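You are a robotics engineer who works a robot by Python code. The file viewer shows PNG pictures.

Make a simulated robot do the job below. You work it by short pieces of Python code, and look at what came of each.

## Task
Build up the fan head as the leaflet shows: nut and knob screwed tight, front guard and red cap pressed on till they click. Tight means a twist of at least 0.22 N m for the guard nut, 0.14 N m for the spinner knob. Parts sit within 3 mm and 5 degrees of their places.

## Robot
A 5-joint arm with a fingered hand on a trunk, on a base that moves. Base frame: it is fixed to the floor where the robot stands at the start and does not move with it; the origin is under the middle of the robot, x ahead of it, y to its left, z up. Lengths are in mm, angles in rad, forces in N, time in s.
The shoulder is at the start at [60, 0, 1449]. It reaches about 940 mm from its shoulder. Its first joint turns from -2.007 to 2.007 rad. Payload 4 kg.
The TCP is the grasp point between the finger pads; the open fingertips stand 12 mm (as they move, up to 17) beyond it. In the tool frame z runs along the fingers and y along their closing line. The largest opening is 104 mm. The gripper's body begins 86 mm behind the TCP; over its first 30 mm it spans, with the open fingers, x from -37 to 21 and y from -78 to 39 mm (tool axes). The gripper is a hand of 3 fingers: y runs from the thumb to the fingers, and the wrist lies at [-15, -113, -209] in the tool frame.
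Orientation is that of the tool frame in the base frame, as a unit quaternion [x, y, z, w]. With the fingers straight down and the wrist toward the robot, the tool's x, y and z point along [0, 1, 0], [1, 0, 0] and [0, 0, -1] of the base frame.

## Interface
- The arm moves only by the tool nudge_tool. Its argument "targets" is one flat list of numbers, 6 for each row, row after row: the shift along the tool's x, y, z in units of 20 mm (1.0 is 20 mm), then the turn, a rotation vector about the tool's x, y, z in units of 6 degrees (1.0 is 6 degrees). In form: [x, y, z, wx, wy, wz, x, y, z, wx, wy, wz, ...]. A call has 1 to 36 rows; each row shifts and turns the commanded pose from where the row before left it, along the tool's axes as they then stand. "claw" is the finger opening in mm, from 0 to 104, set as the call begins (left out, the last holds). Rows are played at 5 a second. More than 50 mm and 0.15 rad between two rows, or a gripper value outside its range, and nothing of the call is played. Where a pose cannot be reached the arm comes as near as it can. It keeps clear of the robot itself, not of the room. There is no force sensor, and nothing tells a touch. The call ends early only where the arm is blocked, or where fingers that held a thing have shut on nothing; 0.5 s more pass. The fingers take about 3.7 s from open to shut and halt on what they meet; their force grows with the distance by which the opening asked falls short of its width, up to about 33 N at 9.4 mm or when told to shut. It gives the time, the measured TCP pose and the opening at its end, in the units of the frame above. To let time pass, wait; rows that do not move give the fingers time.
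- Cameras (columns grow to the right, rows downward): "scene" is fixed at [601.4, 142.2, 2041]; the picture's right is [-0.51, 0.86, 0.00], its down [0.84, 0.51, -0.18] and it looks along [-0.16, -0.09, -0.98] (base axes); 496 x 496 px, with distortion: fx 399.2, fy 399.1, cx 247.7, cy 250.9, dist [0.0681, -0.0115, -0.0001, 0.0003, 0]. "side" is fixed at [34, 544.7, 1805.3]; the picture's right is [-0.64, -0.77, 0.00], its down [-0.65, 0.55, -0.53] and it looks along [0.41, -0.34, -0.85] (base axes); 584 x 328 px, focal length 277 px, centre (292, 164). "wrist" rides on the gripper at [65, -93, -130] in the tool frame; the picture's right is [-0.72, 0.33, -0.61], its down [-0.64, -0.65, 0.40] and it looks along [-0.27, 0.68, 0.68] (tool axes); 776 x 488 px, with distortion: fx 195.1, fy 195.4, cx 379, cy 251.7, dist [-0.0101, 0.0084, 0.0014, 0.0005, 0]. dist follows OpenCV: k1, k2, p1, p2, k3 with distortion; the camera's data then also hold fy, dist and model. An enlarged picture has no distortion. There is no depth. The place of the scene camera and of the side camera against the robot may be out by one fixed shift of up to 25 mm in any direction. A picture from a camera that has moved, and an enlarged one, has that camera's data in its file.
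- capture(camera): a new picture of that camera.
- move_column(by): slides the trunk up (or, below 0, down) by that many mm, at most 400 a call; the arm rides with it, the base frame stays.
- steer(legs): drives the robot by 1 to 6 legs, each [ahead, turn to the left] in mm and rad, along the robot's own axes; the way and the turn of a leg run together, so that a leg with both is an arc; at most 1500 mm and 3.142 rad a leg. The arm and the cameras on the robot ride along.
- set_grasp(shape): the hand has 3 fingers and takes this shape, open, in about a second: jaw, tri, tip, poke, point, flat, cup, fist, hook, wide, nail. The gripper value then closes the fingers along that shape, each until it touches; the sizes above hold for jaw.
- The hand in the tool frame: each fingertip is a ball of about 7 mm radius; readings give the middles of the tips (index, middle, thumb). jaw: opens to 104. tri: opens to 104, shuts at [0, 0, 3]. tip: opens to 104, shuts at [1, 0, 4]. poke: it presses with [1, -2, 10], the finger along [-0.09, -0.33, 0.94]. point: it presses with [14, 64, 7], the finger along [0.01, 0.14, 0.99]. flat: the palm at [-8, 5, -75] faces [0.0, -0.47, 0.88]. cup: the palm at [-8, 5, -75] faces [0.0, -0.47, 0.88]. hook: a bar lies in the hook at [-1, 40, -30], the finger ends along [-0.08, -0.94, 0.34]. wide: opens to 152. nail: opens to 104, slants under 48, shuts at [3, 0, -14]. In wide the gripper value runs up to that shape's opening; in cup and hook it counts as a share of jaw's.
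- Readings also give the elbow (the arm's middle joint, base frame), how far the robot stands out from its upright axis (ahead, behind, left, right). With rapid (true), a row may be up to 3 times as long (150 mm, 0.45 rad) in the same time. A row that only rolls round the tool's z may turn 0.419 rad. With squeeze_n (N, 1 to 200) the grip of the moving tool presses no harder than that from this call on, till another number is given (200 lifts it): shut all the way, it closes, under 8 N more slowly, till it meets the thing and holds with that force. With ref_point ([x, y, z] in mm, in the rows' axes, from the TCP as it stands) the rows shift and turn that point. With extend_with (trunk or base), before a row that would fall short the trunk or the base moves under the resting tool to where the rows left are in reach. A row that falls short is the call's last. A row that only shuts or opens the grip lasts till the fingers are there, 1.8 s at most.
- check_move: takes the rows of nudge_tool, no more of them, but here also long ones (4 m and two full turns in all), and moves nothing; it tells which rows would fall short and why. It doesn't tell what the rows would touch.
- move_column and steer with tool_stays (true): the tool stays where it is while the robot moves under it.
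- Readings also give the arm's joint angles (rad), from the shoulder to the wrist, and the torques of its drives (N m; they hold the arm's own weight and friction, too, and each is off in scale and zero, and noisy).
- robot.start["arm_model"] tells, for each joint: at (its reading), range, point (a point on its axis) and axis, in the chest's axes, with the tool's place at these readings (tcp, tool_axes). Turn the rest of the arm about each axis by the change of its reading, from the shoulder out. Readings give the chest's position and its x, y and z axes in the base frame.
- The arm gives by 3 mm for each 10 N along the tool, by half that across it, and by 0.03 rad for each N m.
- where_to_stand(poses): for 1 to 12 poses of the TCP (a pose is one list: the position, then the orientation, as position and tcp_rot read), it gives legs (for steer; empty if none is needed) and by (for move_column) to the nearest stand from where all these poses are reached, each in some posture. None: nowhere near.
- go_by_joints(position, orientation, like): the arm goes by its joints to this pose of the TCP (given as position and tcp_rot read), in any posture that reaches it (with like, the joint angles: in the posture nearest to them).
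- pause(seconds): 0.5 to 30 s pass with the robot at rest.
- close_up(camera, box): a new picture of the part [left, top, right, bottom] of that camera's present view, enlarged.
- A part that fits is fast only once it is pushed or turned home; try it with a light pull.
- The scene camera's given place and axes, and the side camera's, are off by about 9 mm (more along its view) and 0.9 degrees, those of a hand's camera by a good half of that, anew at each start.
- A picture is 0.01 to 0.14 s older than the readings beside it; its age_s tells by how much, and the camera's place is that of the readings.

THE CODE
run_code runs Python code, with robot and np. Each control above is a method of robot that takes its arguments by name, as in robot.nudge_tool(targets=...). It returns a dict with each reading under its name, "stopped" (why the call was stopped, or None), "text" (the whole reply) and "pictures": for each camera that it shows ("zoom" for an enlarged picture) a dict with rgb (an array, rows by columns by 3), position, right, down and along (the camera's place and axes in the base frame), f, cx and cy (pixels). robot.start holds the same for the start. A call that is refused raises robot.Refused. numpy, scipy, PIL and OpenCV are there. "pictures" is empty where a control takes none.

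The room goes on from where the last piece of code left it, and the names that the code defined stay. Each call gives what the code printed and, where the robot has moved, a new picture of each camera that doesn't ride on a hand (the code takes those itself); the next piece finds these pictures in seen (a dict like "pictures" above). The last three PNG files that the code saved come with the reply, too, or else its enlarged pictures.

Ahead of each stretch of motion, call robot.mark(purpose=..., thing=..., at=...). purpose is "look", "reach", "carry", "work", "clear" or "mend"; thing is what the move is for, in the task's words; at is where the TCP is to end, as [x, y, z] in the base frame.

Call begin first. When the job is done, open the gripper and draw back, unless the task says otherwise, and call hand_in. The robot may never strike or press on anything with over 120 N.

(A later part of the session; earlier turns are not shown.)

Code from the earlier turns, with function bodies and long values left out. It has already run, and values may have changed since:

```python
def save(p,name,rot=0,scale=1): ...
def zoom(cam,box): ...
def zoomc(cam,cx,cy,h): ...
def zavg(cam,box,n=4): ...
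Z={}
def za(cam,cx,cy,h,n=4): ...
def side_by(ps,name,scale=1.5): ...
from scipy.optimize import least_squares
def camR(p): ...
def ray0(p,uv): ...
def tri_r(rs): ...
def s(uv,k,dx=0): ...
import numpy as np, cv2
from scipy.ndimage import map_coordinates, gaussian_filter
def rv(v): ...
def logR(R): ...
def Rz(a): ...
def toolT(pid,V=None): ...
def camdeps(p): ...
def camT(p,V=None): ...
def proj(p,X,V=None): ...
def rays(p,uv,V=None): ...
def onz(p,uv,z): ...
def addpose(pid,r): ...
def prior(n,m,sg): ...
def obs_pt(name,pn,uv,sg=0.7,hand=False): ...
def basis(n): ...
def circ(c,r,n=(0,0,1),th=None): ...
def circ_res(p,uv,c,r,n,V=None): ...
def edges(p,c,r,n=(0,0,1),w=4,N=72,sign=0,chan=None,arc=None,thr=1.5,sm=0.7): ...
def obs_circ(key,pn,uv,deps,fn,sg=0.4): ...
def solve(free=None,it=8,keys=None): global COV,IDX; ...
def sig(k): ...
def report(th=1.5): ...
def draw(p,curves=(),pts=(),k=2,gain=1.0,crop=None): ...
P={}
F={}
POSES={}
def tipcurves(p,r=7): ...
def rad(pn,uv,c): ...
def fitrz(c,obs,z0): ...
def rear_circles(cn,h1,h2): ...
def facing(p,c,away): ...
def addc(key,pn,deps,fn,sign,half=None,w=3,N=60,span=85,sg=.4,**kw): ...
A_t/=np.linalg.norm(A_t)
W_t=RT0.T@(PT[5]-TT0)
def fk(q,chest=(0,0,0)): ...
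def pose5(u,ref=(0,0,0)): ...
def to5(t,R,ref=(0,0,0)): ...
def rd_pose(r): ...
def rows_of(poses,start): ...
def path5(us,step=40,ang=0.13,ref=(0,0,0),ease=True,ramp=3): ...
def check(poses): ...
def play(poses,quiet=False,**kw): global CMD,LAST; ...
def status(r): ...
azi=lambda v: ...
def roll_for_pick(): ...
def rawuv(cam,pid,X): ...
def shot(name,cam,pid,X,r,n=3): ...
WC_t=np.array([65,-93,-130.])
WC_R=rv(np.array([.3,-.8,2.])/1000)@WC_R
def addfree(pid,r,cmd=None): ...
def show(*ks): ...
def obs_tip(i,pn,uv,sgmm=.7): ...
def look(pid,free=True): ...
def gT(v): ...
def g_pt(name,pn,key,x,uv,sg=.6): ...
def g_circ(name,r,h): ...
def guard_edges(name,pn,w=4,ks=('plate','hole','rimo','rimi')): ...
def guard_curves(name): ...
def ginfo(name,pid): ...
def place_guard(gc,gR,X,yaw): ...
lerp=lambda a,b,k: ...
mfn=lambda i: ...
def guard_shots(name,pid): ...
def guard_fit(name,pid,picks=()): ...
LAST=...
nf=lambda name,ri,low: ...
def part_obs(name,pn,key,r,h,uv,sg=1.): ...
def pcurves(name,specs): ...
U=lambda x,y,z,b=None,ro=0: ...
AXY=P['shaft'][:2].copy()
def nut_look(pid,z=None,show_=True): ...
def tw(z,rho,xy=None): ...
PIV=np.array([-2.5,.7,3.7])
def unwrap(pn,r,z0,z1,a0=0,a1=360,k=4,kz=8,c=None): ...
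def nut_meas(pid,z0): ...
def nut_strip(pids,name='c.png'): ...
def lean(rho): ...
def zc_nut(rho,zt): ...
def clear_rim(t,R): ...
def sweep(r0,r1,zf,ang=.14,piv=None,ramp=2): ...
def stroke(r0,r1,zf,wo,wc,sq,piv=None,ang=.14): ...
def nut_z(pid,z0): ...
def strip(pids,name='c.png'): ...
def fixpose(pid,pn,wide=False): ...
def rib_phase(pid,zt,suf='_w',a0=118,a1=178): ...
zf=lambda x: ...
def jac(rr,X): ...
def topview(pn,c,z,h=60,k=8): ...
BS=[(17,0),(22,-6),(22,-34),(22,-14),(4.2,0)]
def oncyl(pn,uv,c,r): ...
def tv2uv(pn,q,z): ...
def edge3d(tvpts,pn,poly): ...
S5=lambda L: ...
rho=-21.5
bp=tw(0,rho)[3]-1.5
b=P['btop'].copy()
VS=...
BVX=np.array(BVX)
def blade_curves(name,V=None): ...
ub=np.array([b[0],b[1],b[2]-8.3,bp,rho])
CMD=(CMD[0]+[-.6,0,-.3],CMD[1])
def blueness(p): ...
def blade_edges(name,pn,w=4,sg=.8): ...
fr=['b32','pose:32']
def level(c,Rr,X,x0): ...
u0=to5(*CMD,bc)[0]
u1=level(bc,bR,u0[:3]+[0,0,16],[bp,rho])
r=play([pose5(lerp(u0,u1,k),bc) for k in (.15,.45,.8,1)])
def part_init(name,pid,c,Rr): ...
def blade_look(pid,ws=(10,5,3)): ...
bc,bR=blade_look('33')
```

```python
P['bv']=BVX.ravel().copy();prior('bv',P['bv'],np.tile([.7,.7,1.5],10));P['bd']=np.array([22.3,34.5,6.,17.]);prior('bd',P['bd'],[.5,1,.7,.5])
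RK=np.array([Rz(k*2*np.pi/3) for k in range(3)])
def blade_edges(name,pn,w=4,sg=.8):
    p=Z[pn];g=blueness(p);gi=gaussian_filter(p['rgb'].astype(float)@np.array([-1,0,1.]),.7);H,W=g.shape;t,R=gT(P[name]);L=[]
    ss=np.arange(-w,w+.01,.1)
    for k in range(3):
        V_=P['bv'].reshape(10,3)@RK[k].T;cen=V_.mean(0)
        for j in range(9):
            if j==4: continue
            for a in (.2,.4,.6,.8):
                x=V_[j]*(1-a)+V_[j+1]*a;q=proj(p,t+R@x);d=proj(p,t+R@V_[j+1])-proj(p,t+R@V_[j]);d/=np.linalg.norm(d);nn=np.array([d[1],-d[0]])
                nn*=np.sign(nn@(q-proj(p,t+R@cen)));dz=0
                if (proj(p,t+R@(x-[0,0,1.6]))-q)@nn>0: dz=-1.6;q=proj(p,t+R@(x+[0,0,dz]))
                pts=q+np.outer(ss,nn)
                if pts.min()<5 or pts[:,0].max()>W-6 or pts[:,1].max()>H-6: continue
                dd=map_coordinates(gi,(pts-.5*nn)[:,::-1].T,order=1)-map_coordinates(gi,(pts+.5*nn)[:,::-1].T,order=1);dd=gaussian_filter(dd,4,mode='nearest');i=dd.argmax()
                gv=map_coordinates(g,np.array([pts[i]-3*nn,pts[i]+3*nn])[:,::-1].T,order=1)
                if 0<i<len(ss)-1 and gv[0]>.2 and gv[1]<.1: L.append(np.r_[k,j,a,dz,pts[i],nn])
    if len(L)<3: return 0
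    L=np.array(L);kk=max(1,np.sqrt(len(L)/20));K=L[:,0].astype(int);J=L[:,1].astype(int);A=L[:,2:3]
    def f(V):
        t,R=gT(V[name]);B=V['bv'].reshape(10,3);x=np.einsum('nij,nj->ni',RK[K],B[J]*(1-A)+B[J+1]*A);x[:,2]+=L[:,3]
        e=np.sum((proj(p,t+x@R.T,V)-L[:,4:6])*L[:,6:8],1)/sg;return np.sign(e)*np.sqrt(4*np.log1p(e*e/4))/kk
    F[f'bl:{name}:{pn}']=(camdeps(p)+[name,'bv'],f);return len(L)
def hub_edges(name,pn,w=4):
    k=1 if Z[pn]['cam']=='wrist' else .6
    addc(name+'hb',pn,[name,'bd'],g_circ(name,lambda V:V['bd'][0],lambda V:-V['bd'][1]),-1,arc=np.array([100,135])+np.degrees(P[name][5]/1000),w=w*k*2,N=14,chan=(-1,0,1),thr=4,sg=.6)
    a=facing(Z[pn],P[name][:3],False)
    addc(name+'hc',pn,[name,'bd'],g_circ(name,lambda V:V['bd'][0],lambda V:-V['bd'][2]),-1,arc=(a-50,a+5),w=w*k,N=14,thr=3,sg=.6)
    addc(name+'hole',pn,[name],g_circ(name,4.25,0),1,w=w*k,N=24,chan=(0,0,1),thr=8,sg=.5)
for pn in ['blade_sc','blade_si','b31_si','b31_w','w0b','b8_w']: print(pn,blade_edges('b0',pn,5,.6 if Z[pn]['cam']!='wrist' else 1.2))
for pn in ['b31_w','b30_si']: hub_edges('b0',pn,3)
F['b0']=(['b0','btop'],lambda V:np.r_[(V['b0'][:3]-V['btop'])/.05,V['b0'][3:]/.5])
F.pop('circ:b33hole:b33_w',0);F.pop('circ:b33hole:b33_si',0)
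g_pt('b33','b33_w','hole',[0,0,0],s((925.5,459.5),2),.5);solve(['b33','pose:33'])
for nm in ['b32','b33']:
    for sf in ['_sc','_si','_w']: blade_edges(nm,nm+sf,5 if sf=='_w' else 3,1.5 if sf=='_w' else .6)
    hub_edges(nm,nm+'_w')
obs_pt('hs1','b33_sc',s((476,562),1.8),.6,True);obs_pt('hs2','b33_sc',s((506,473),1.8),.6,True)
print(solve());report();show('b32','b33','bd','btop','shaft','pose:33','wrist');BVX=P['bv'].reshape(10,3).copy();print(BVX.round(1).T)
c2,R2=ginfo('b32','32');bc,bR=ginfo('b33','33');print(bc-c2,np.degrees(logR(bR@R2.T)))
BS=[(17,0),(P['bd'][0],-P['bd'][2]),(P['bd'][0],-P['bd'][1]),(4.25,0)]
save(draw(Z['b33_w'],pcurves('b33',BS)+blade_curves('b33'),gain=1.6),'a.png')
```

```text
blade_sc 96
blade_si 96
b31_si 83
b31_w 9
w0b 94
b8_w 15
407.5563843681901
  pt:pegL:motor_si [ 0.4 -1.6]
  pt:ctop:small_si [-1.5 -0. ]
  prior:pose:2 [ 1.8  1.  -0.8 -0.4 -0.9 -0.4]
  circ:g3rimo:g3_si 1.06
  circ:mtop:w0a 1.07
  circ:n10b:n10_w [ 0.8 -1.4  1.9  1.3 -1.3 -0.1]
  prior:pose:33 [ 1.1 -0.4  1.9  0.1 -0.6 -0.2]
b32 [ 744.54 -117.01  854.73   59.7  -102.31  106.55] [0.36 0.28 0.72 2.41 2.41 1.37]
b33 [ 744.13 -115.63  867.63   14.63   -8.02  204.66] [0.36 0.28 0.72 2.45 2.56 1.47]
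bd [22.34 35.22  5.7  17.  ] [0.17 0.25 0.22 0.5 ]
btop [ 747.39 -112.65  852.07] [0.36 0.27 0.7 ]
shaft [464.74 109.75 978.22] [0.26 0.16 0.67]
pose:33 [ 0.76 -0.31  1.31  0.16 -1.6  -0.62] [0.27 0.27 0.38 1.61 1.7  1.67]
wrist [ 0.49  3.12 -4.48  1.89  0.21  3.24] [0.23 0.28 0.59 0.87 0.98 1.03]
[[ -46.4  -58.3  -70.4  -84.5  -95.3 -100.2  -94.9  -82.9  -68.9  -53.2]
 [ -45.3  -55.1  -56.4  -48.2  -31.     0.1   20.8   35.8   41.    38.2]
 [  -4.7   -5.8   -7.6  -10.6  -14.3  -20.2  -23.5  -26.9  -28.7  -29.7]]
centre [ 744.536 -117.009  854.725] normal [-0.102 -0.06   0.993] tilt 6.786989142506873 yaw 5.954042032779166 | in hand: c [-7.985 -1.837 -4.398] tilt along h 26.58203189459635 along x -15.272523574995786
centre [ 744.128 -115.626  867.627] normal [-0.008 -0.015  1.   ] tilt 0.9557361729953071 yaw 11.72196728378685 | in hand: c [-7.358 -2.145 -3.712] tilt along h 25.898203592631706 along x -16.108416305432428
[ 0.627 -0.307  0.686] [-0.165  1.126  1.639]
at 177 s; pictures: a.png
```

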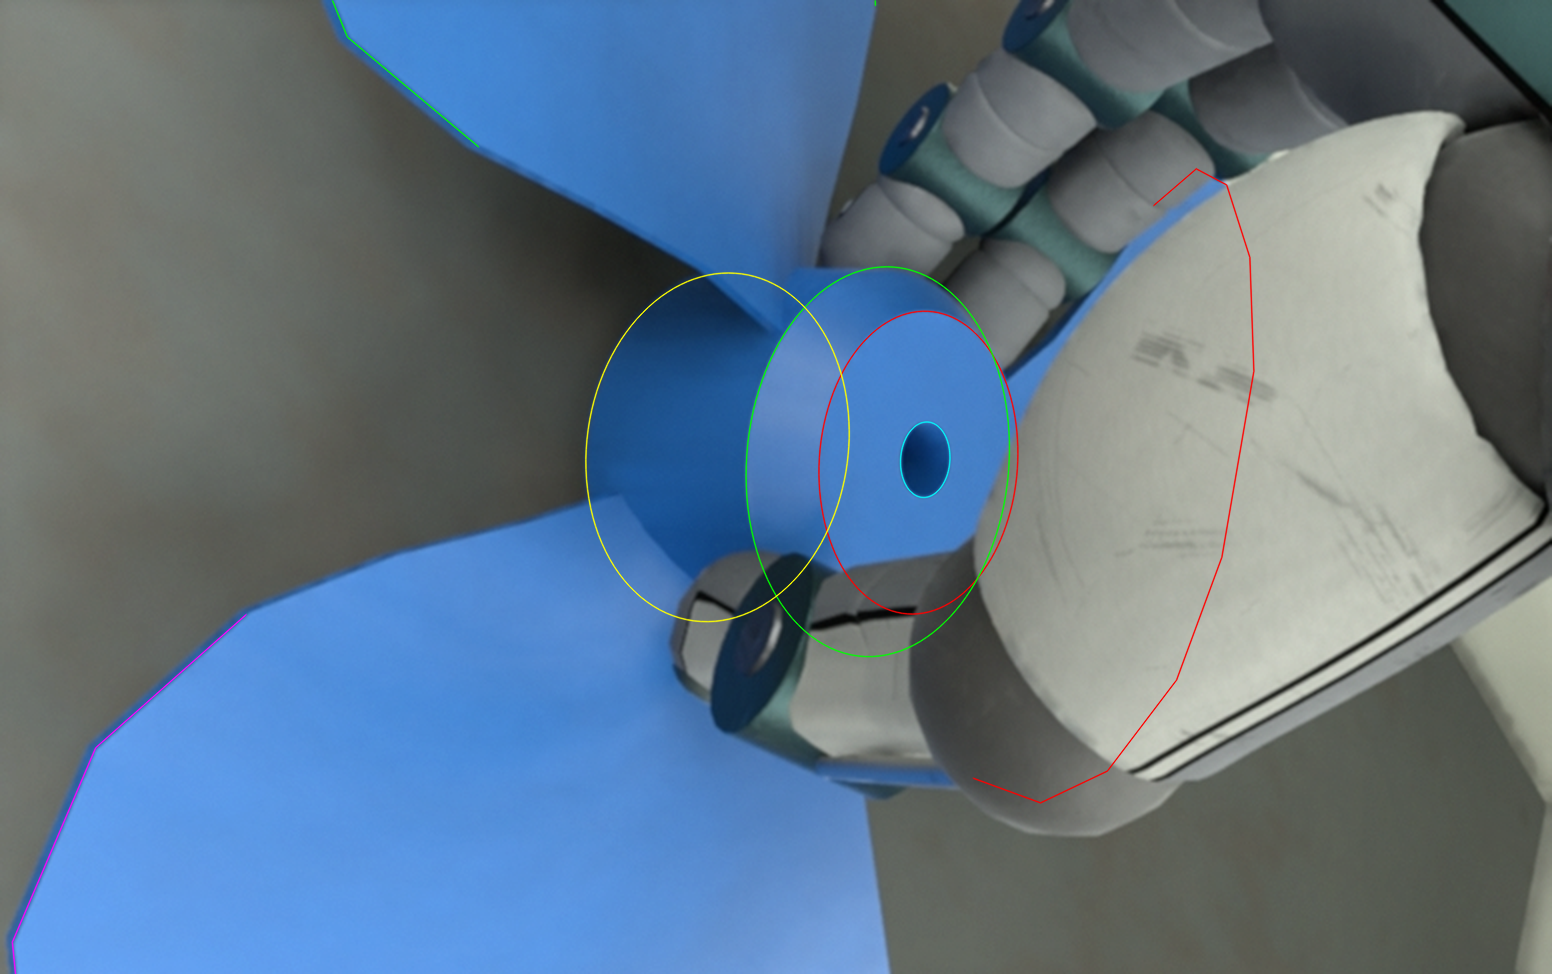

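```python
AXY=P['shaft'][:2].copy();u0=to5(*CMD,bc)[0];u1=level(bc,bR,[*AXY,1020],u0[3:]);print(u0,u1)
def via(k,z): u=lerp(u0,u1,k);u[2]=z;return u
ps=path5([u0,via(.05,940),via(.3,1020),via(.65,1038),via(.95,1032),u1],step=30,ref=bc,ramp=4);txt=check(ps);print(len(ps),txt)
def hole_blob(name,pn,rad=9):
    p=Z[pn];t,R=gT(P[name]);m=np.zeros(p['rgb'].shape[:2],np.uint8);cv2.fillPoly(m,[np.round(proj(p,circ(t,rad,R[:,2]))).astype(np.int32)],1)
    B=p['rgb'][...,2].astype(float);hi=np.percentile(B[m>0],75);d=((B<hi*.85)&(m>0)&(blueness(p)>.25)).astype(np.uint8)
    n_,lab,st_,cen=cv2.connectedComponentsWithStats(d);i=1+st_[1:,4].argmax();return cen[i]
def blade_look(pid,ws=(8,4,3),hole=True):
    name='b'+pid;X=part_init(name,pid,bc,bR)
    shot(name+'_w','wrist',pid,X-[0,0,30],65);shot(name+'_si','side',pid,X-[0,0,15],95);shot(name+'_sc','scene',pid,X-[0,0,15],110)
    fr=[name,'pose:'+pid]
    if hole: g_pt(name,name+'_w','hole',[0,0,0],hole_blob(name,name+'_w'),.7)
    for w_ in ws:
        nn=[blade_edges(name,name+sf,w_*(2 if sf=='_w' else 1),(1.5 if sf=='_w' else .6)*max(1,w_/4)) for sf in ['_sc','_si','_w']];c=solve(fr)
    hub_edges(name,name+'_w')
    if not hole: F.pop(f'circ:{name}hole:{name}_w',0)
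    c=solve(fr);print(nn,c);show(*fr)
    save(draw(Z[name+'_w'],pcurves(name,BS)+blade_curves(name)+[circ(*mfn(2)(P))]+guard_curves('g7')[:1],gain=1.4),'a.png');side_by([draw(Z[name+k],blade_curves(name),gain=1.4) for k in ['_sc','_si']],'b.png',scale=.9)
    c_,R_=ginfo(name,pid);t,R=gT(P[name]);print('bottom - shaft top',t-35*R[:,2]-P['shaft'])
    print('moved in hand',c_-bc,np.degrees(logR(R_@bR.T)))
    return c_,R_
if 'fall short' not in txt:
    r=play(ps);print(r['fingertips']);look('34',False);bc,bR=blade_look('34')
```

```text
[ 744.957 -115.928  868.892   32.497  -30.137] [ 464.74   109.746 1020.      32.162  -31.881]
19 every row is in reach
fingertips at the last pose, as now bent (base frame): [[474.0, 133.0, 1004.0], [486.0, 122.0, 1009.0], [441.0, 96.0, 1014.0]]
t 181.0 pos [ 460.7  114.5 1014.1] err [-0.976 -0.56   0.006] rot err mrad [-3.8  3.7  0.1] w 34.2 tq [0.26, -12.95, -4.06, -0.79, -0.03] chest [0.2, -0.3, 1259.9] stop None
[[7.0, 22.5, 4.3], [-11.2, 23.7, 4.3], [-1.5, -28.6, 2.8]]
[83, 68, 15] 13.714816825676609
b34 [ 464.36  108.57 1019.51  -15.81   28.31  710.47] [0.08 0.09 0.2  2.69 2.27 0.99]
pose:34 [ 0.04 -0.24 -0.32  0.04  1.32  0.47] [0.17 0.11 0.26 2.32 2.11 1.57]
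centre [ 464.357  108.572 1019.51 ] normal [0.028 0.016 0.999] tilt 1.8578861726148468 yaw 40.71294795112327 | in hand: c [-7.935 -2.    -3.377] tilt along h 27.097848633968002 along x -16.531036503398518
bottom - shaft top [-1.374 -1.727  6.312]
moved in hand [-0.577  0.144  0.335] [ 0.84   0.121 -2.266]
at 181 s; pictures: scene, side, a.png, b.png
```

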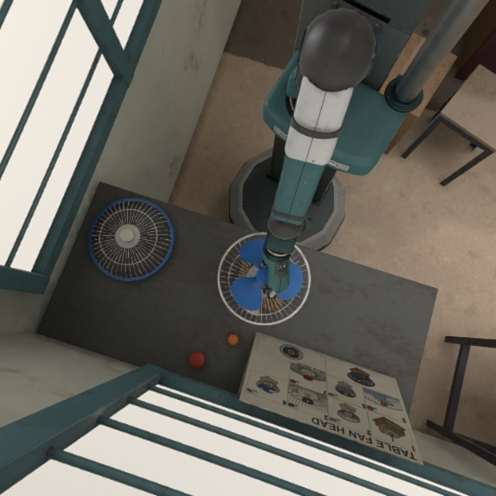

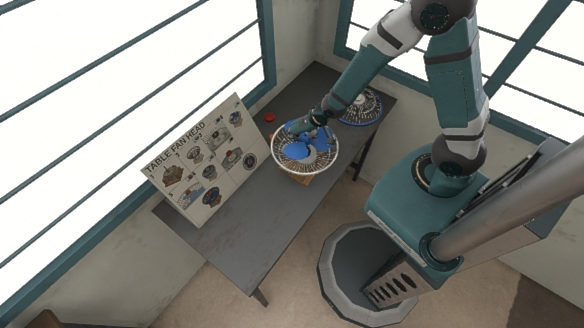

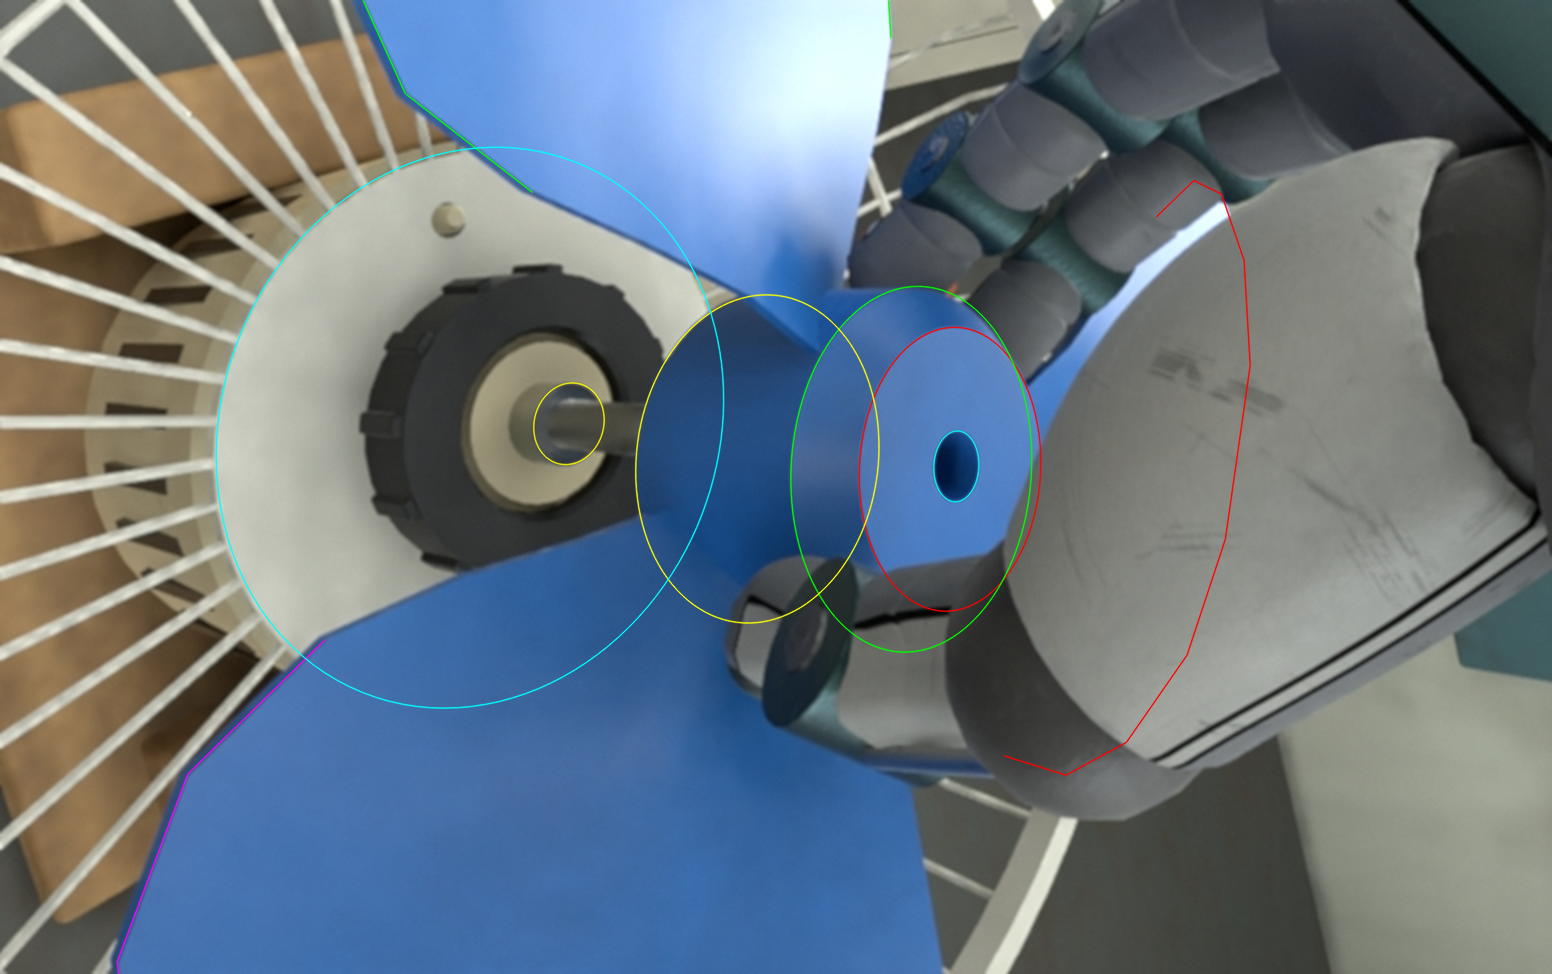

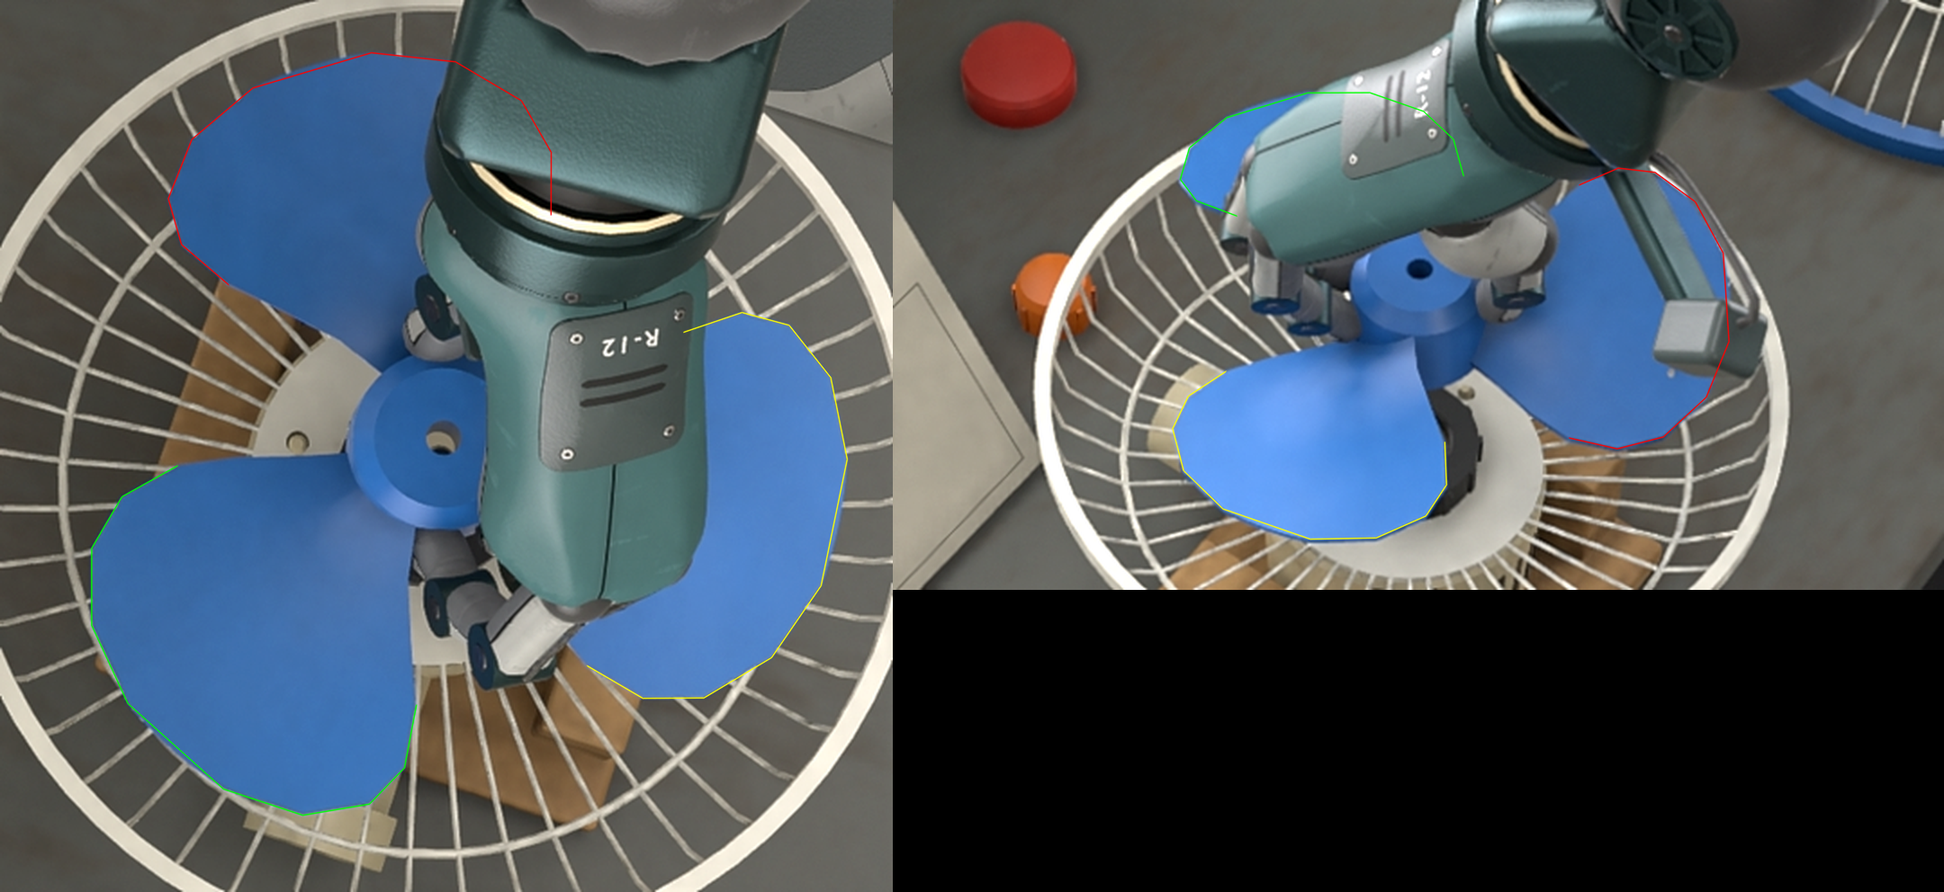

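```python
def rel_cmd(name,h):
    t,R=gT(P[name]);return CMD[1].T@(t+h*R[:,2]-CMD[0]),CMD[1].T@R
cb,Rb=rel_cmd('b34',-35);u0=to5(*CMD,cb)[0];u1=level(cb,Rb,P['shaft']+[0,0,2],u0[3:]);print(u0,u1)
r=play([pose5(lerp(u0,u1,k),cb) for k in (.35,.75,1)]);print(r['fingertips']);look('35',False);bc,bR=blade_look('35')
shot('t','scene','35',P['shaft'],30,6);save(draw(Z['t'],[circ(P['shaft'],3)]+pcurves('b35',[(4.25,0),(4.25,-35)]),k=10,gain=1.6)[2080:2880,2080:2880],'c.png')
```

```text
[463.366 108.019 984.528  32.162 -31.881] [464.74  109.746 980.216  33.979 -31.167]
t 182.0 pos [ 462.   115.3 1008.4] err [-0.271 -1.042 -1.429] rot err mrad [-2.8  1.6  0. ] w 34.1 tq [0.61, -12.29, -3.75, -0.91, -0.04] chest [0.3, -0.5, 1259.9] stop None
[[5.7, 21.7, 3.8], [-11.2, 23.7, 4.3], [-1.5, -28.6, 2.8]]
[82, 69, 14] 16.428485904169733
b35 [ 464.86  110.41 1014.25   -9.16  -14.01  683.46] [0.08 0.09 0.2  2.73 2.29 0.99]
pose:35 [-0.46  1.06  0.04  0.24  1.17 -0.71] [0.18 0.11 0.26 2.31 2.12 1.62]
centre [ 464.863  110.414 1014.249] normal [-0.014  0.009  1.   ] tilt 0.959001529479494 yaw 39.161850121959674 | in hand: c [-7.998 -2.132 -3.415] tilt along h 27.149551433067693 along x -15.674728917936282
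bottom - shaft top [0.614 0.348 1.038]
moved in hand [-0.063 -0.132 -0.038] [ 0.189 -0.763  1.049]
at 182 s; pictures: scene, side, a.png, b.png, c.png
```

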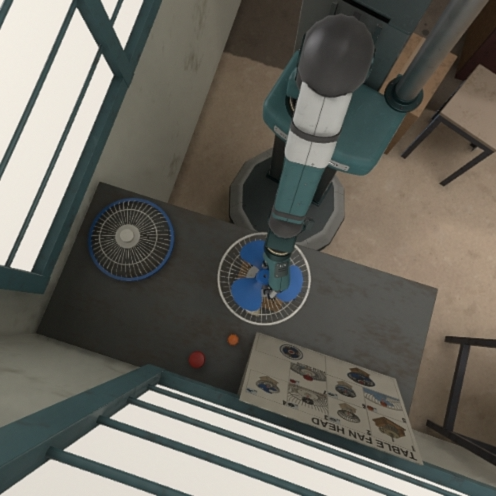

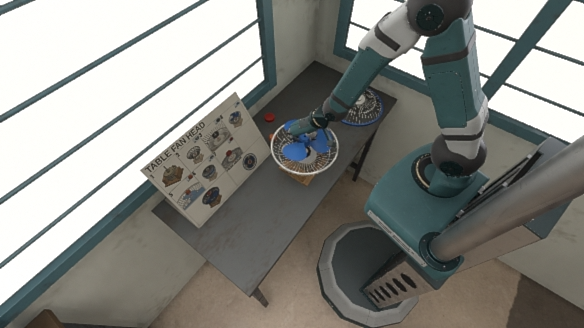

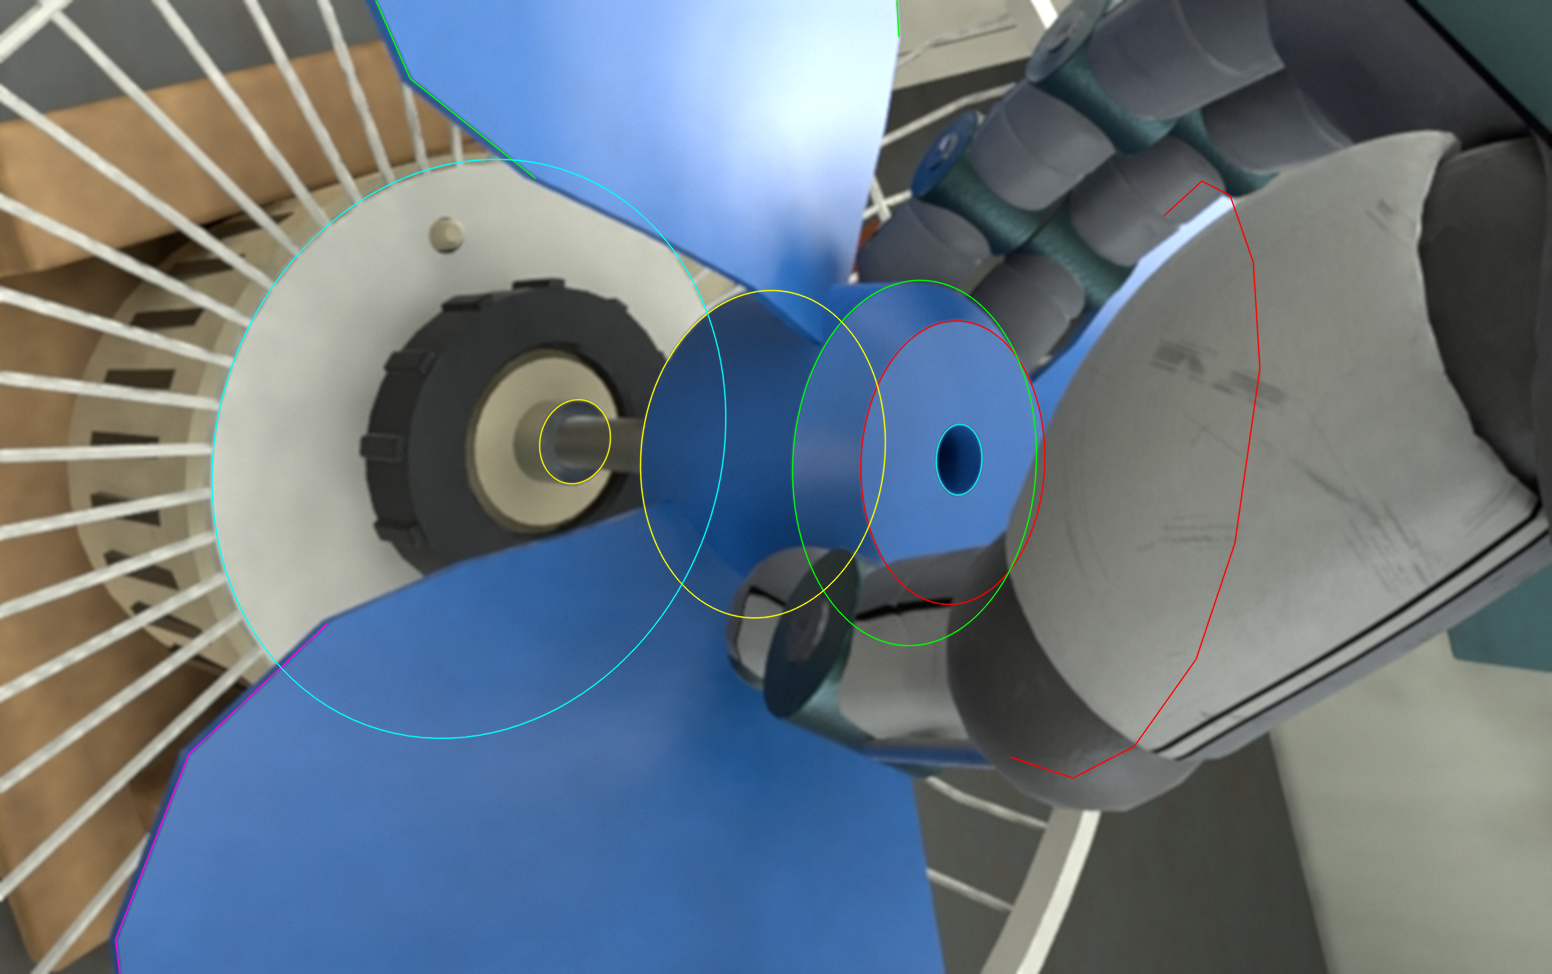

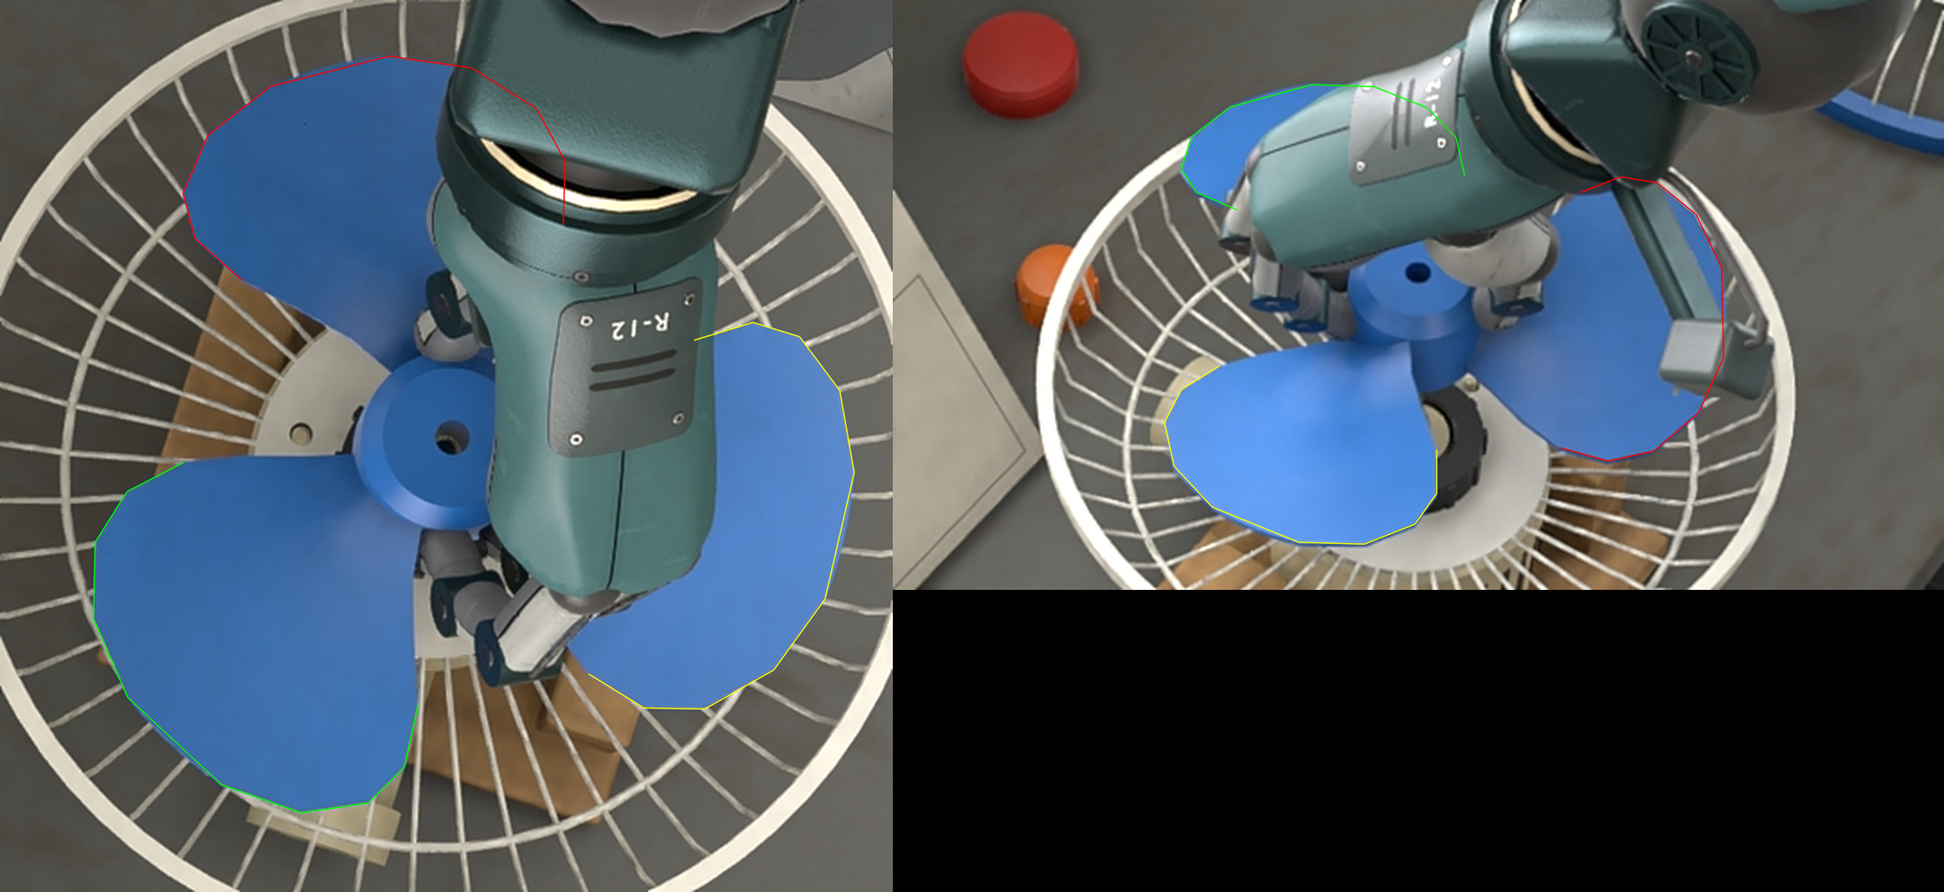

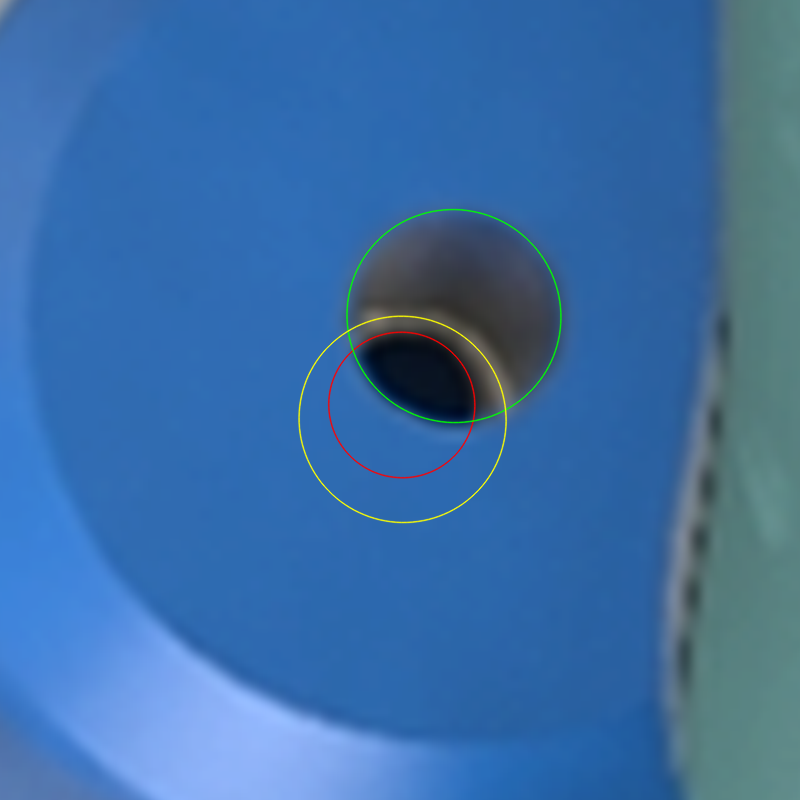

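```python
cb,Rb=rel_cmd('b35',-35);u0=to5(*CMD,cb)[0];u1=lerp(u0,level(cb,Rb,P['shaft'],u0[3:]),.7)
def atz(u,z): u=np.array(u,float);u[2]=z;return u
zs=P['shaft'][2]
r=play([pose5(atz(u1,zs+d),cb) for d in (.2,-1.2,-3,-5,-7.5)]);print(r['fingertips']);look('36',False);bc,bR=blade_look('36')
t,R=gT(P['b36']);ok=(t[2]-35<zs-5.5) and R[2,2]>np.cos(np.radians(3));print(ok)
if ok:
    zc=P['mz'][4]
    r=play(path5([atz(u1,zs-7.5),atz(u1,zc-.8)],step=7,ref=cb,ramp=3));print(r['fingertips']);look('37',False);bc,bR=blade_look('37',hole=False);print(zc)
```

```text
t 183.2 pos [462.  115.6 999.5] err [-0.238 -0.345 -1.86 ] rot err mrad [ 0.7  0.7 -0.2] w 34.1 tq [0.84, -13.08, -3.28, -0.81, 0.02] chest [0.4, -0.3, 1259.9] stop None
[[5.7, 21.7, 3.8], [-11.2, 23.7, 4.3], [-1.5, -28.6, 2.8]]
[82, 69, 14] 18.24984221206757
b36 [ 464.91  110.17 1005.81   -1.33   -6.57  667.9 ] [0.09 0.09 0.2  2.71 2.33 1.  ]
pose:36 [-0.34  0.63  0.56  0.13  0.9  -1.2 ] [0.18 0.11 0.26 2.31 2.13 1.61]
centre [ 464.914  110.17  1005.809] normal [-0.007  0.001  1.   ] tilt 0.38380896405265424 yaw 38.2685143213055 | in hand: c [-7.991 -2.151 -3.443] tilt along h 27.188916730445236 along x -15.554086574184275
bottom - shaft top [ 0.404  0.378 -7.406]
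moved in hand [ 0.007 -0.019 -0.027] [ 0.006 -0.134 -0.055]
True
t 185.1 pos [461.6 116.1 960.3] err [-0.638  0.155 -0.775] rot err mrad [ 0.7  0.7 -0.2] w 34.0 tq [0.48, -13.7, -3.37, -0.85, -0.02] chest [0.4, -0.4, 1259.9] stop None
[[5.7, 21.7, 3.8], [-11.2, 23.7, 4.3], [-1.5, -28.6, 2.8]]
[83, 62, 14] 13.33737562083876
b37 [464.47 109.9  966.37  -3.99  -5.64 666.52] [0.09 0.1  0.22 3.04 2.28 1.  ]
pose:37 [-0.26 -0.05  0.29 -0.39 -0.94 -0.98] [0.25 0.16 0.36 2.33 2.1  1.78]
centre [464.467 109.899 966.371] normal [-0.006  0.004  1.   ] tilt 0.39578322886377654 yaw 38.18904820586956 | in hand: c [-7.992 -2.302 -3.447] tilt along h 27.360236377276824 along x -15.570267410632358
bottom - shaft top [ -0.075   0.013 -46.844]
moved in hand [-0.002 -0.151 -0.005] [0.217 0.021 0.031]
931.2317811142898
at 185 s; pictures: scene, side, a.png, b.png
```

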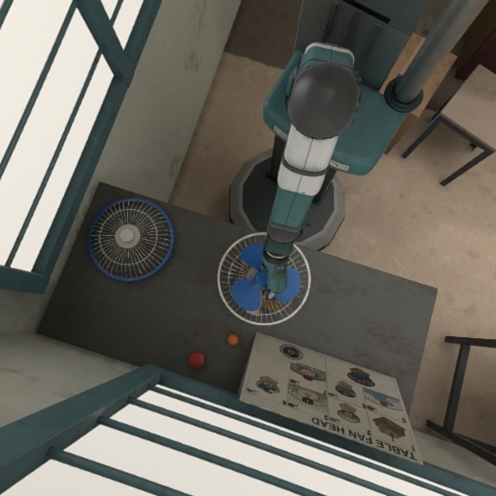

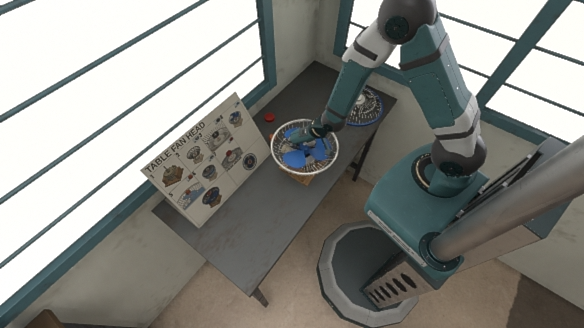

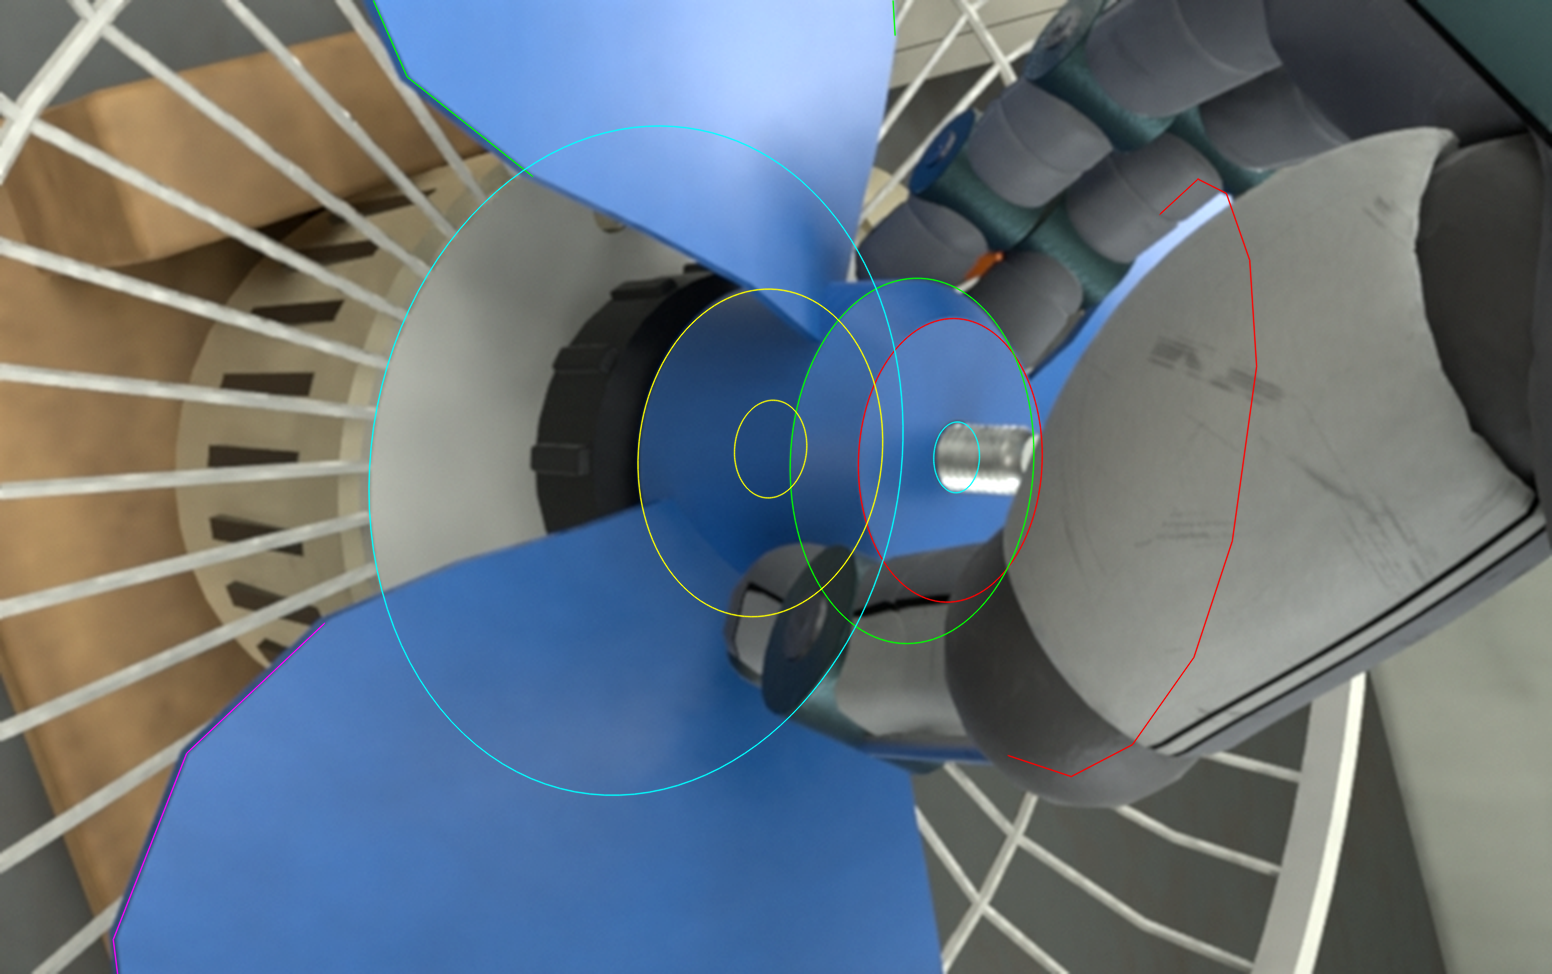

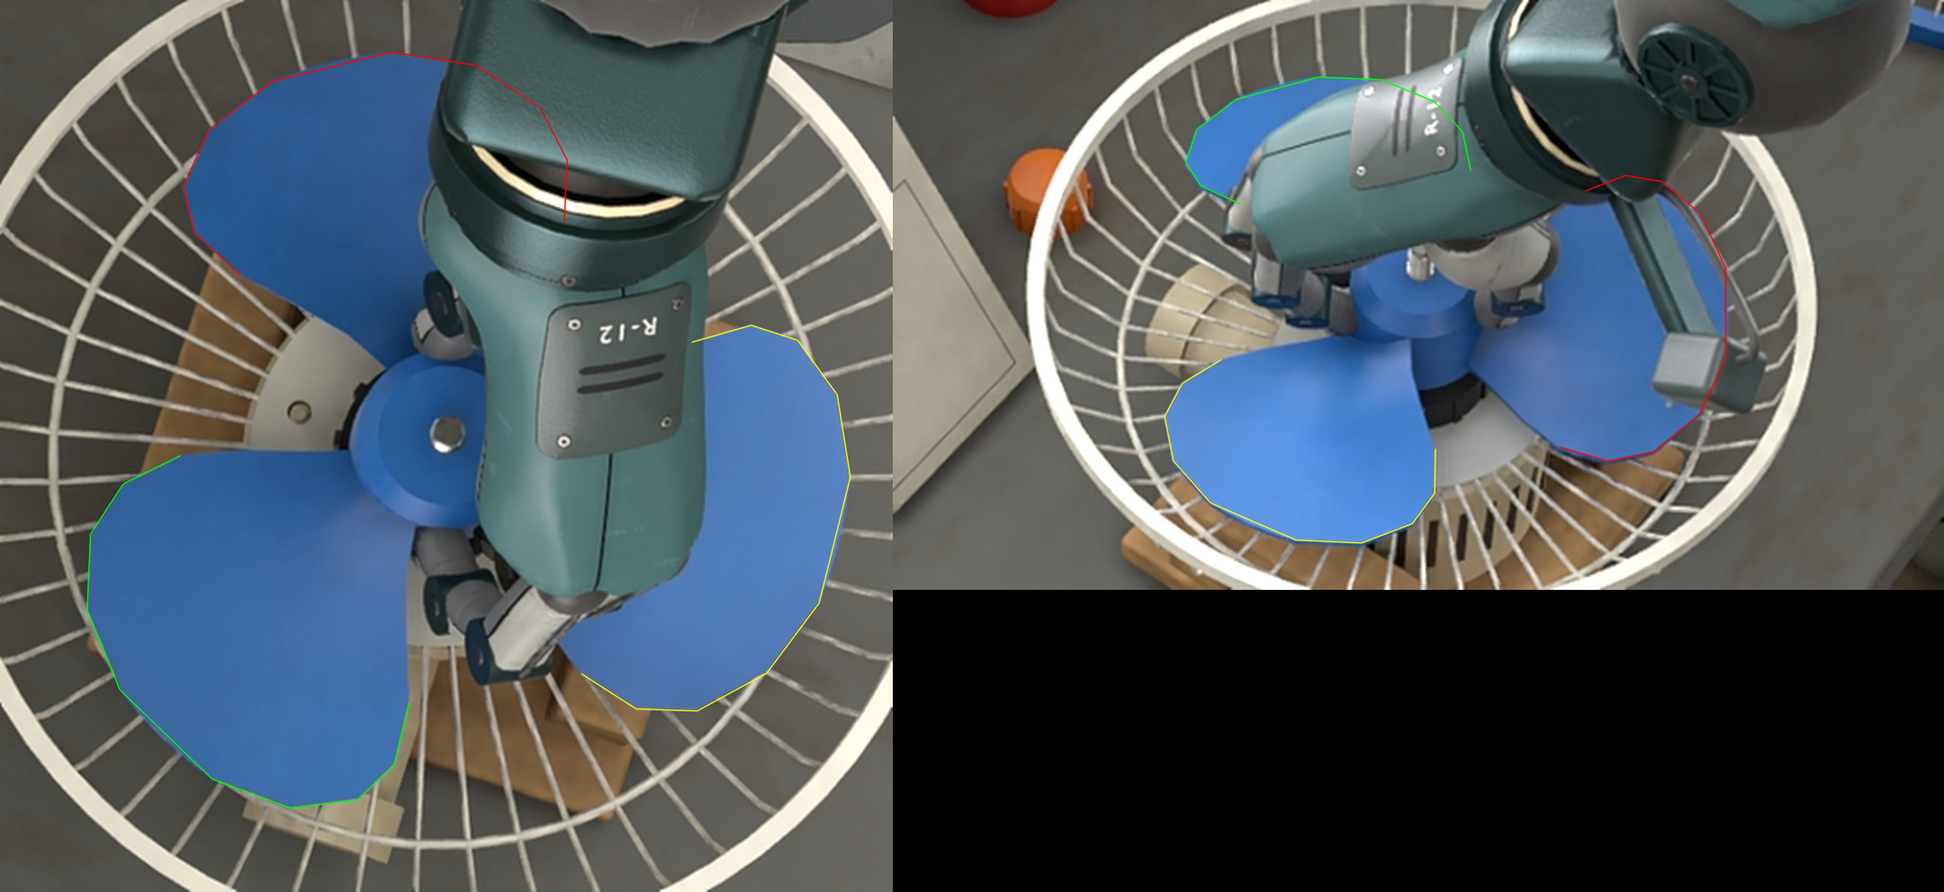

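```python
k=P['ktop'];print(k,rad('small_sc',s([(513,275),(626,275),(520,275),(617,275)],1.5),k))
P['k0']=np.r_[k,0,0,0];KS=[(13,-1),(15.2,-3.5),(15.2,-20)]
a1=draw(Z['w0a'],pcurves('k0',KS),k=6,gain=1.5)[300:900,1650:2350];a2=draw(Z['motor_si'],pcurves('k0',KS),k=8,gain=1.5)[0:600,520:1220];side_by([a1,a2],'a.png',1)
S0=-(W_t@A_t)
def hand_model(t,R):
    cs=[circ(t+R@(W_t+A_t*(S0-s_)),r_,R@A_t) for s_,r_ in [(135,29),(150,33),(165,33),(235,42)]]
    cc=WC_t+P['wrist'][:3];bx=np.array([[-1,-1,0],[1,-1,0],[1,1,0],[-1,1,0],[-1,-1,0],[-1,-1,-2],[1,-1,-2],[1,1,-2],[-1,1,-2],[-1,-1,-2]])*11.
    return cs+[t+(cc+bx@WC_R.T)@R.T]
save(draw(Z['n11_si'],hand_model(*toolT('11')),gain=1.8,k=2.5),'b.png');save(draw(Z['h1_sc'],hand_model(*toolT('1')),gain=1.8,k=2),'c.png')
rimo=circ(np.r_[AXY,961],126.5,th=np.linspace(0,6.283,720))
for be in (20,22,24,26):
    t,R=pose5([k[0],k[1],831,be,0],PIV);L=(rimo-t)@R-W_t;s_=S0-L@A_t;d=np.linalg.norm(L-np.outer(L@A_t,A_t),axis=1);i=d.argmin()
    C=((rimo-t)@R-WC_t-P['wrist'][:3])@WC_R+[0,0,11]
    print(be,'axis dist',d[i].round(1),'s',s_[i].round(0),'cam',np.linalg.norm(np.maximum(np.abs(C)-11,0),axis=1).min().round(1))
```

```text
[654.326 122.155 837.62 ] [14.771 15.5   12.896 13.089]
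20 axis dist 54.1 s 141.0 cam 23.6
22 axis dist 49.2 s 141.0 cam 19.7
24 axis dist 44.2 s 142.0 cam 16.6
26 axis dist 39.2 s 142.0 cam 14.5
at 185 s; pictures: a.png, b.png, c.png
```

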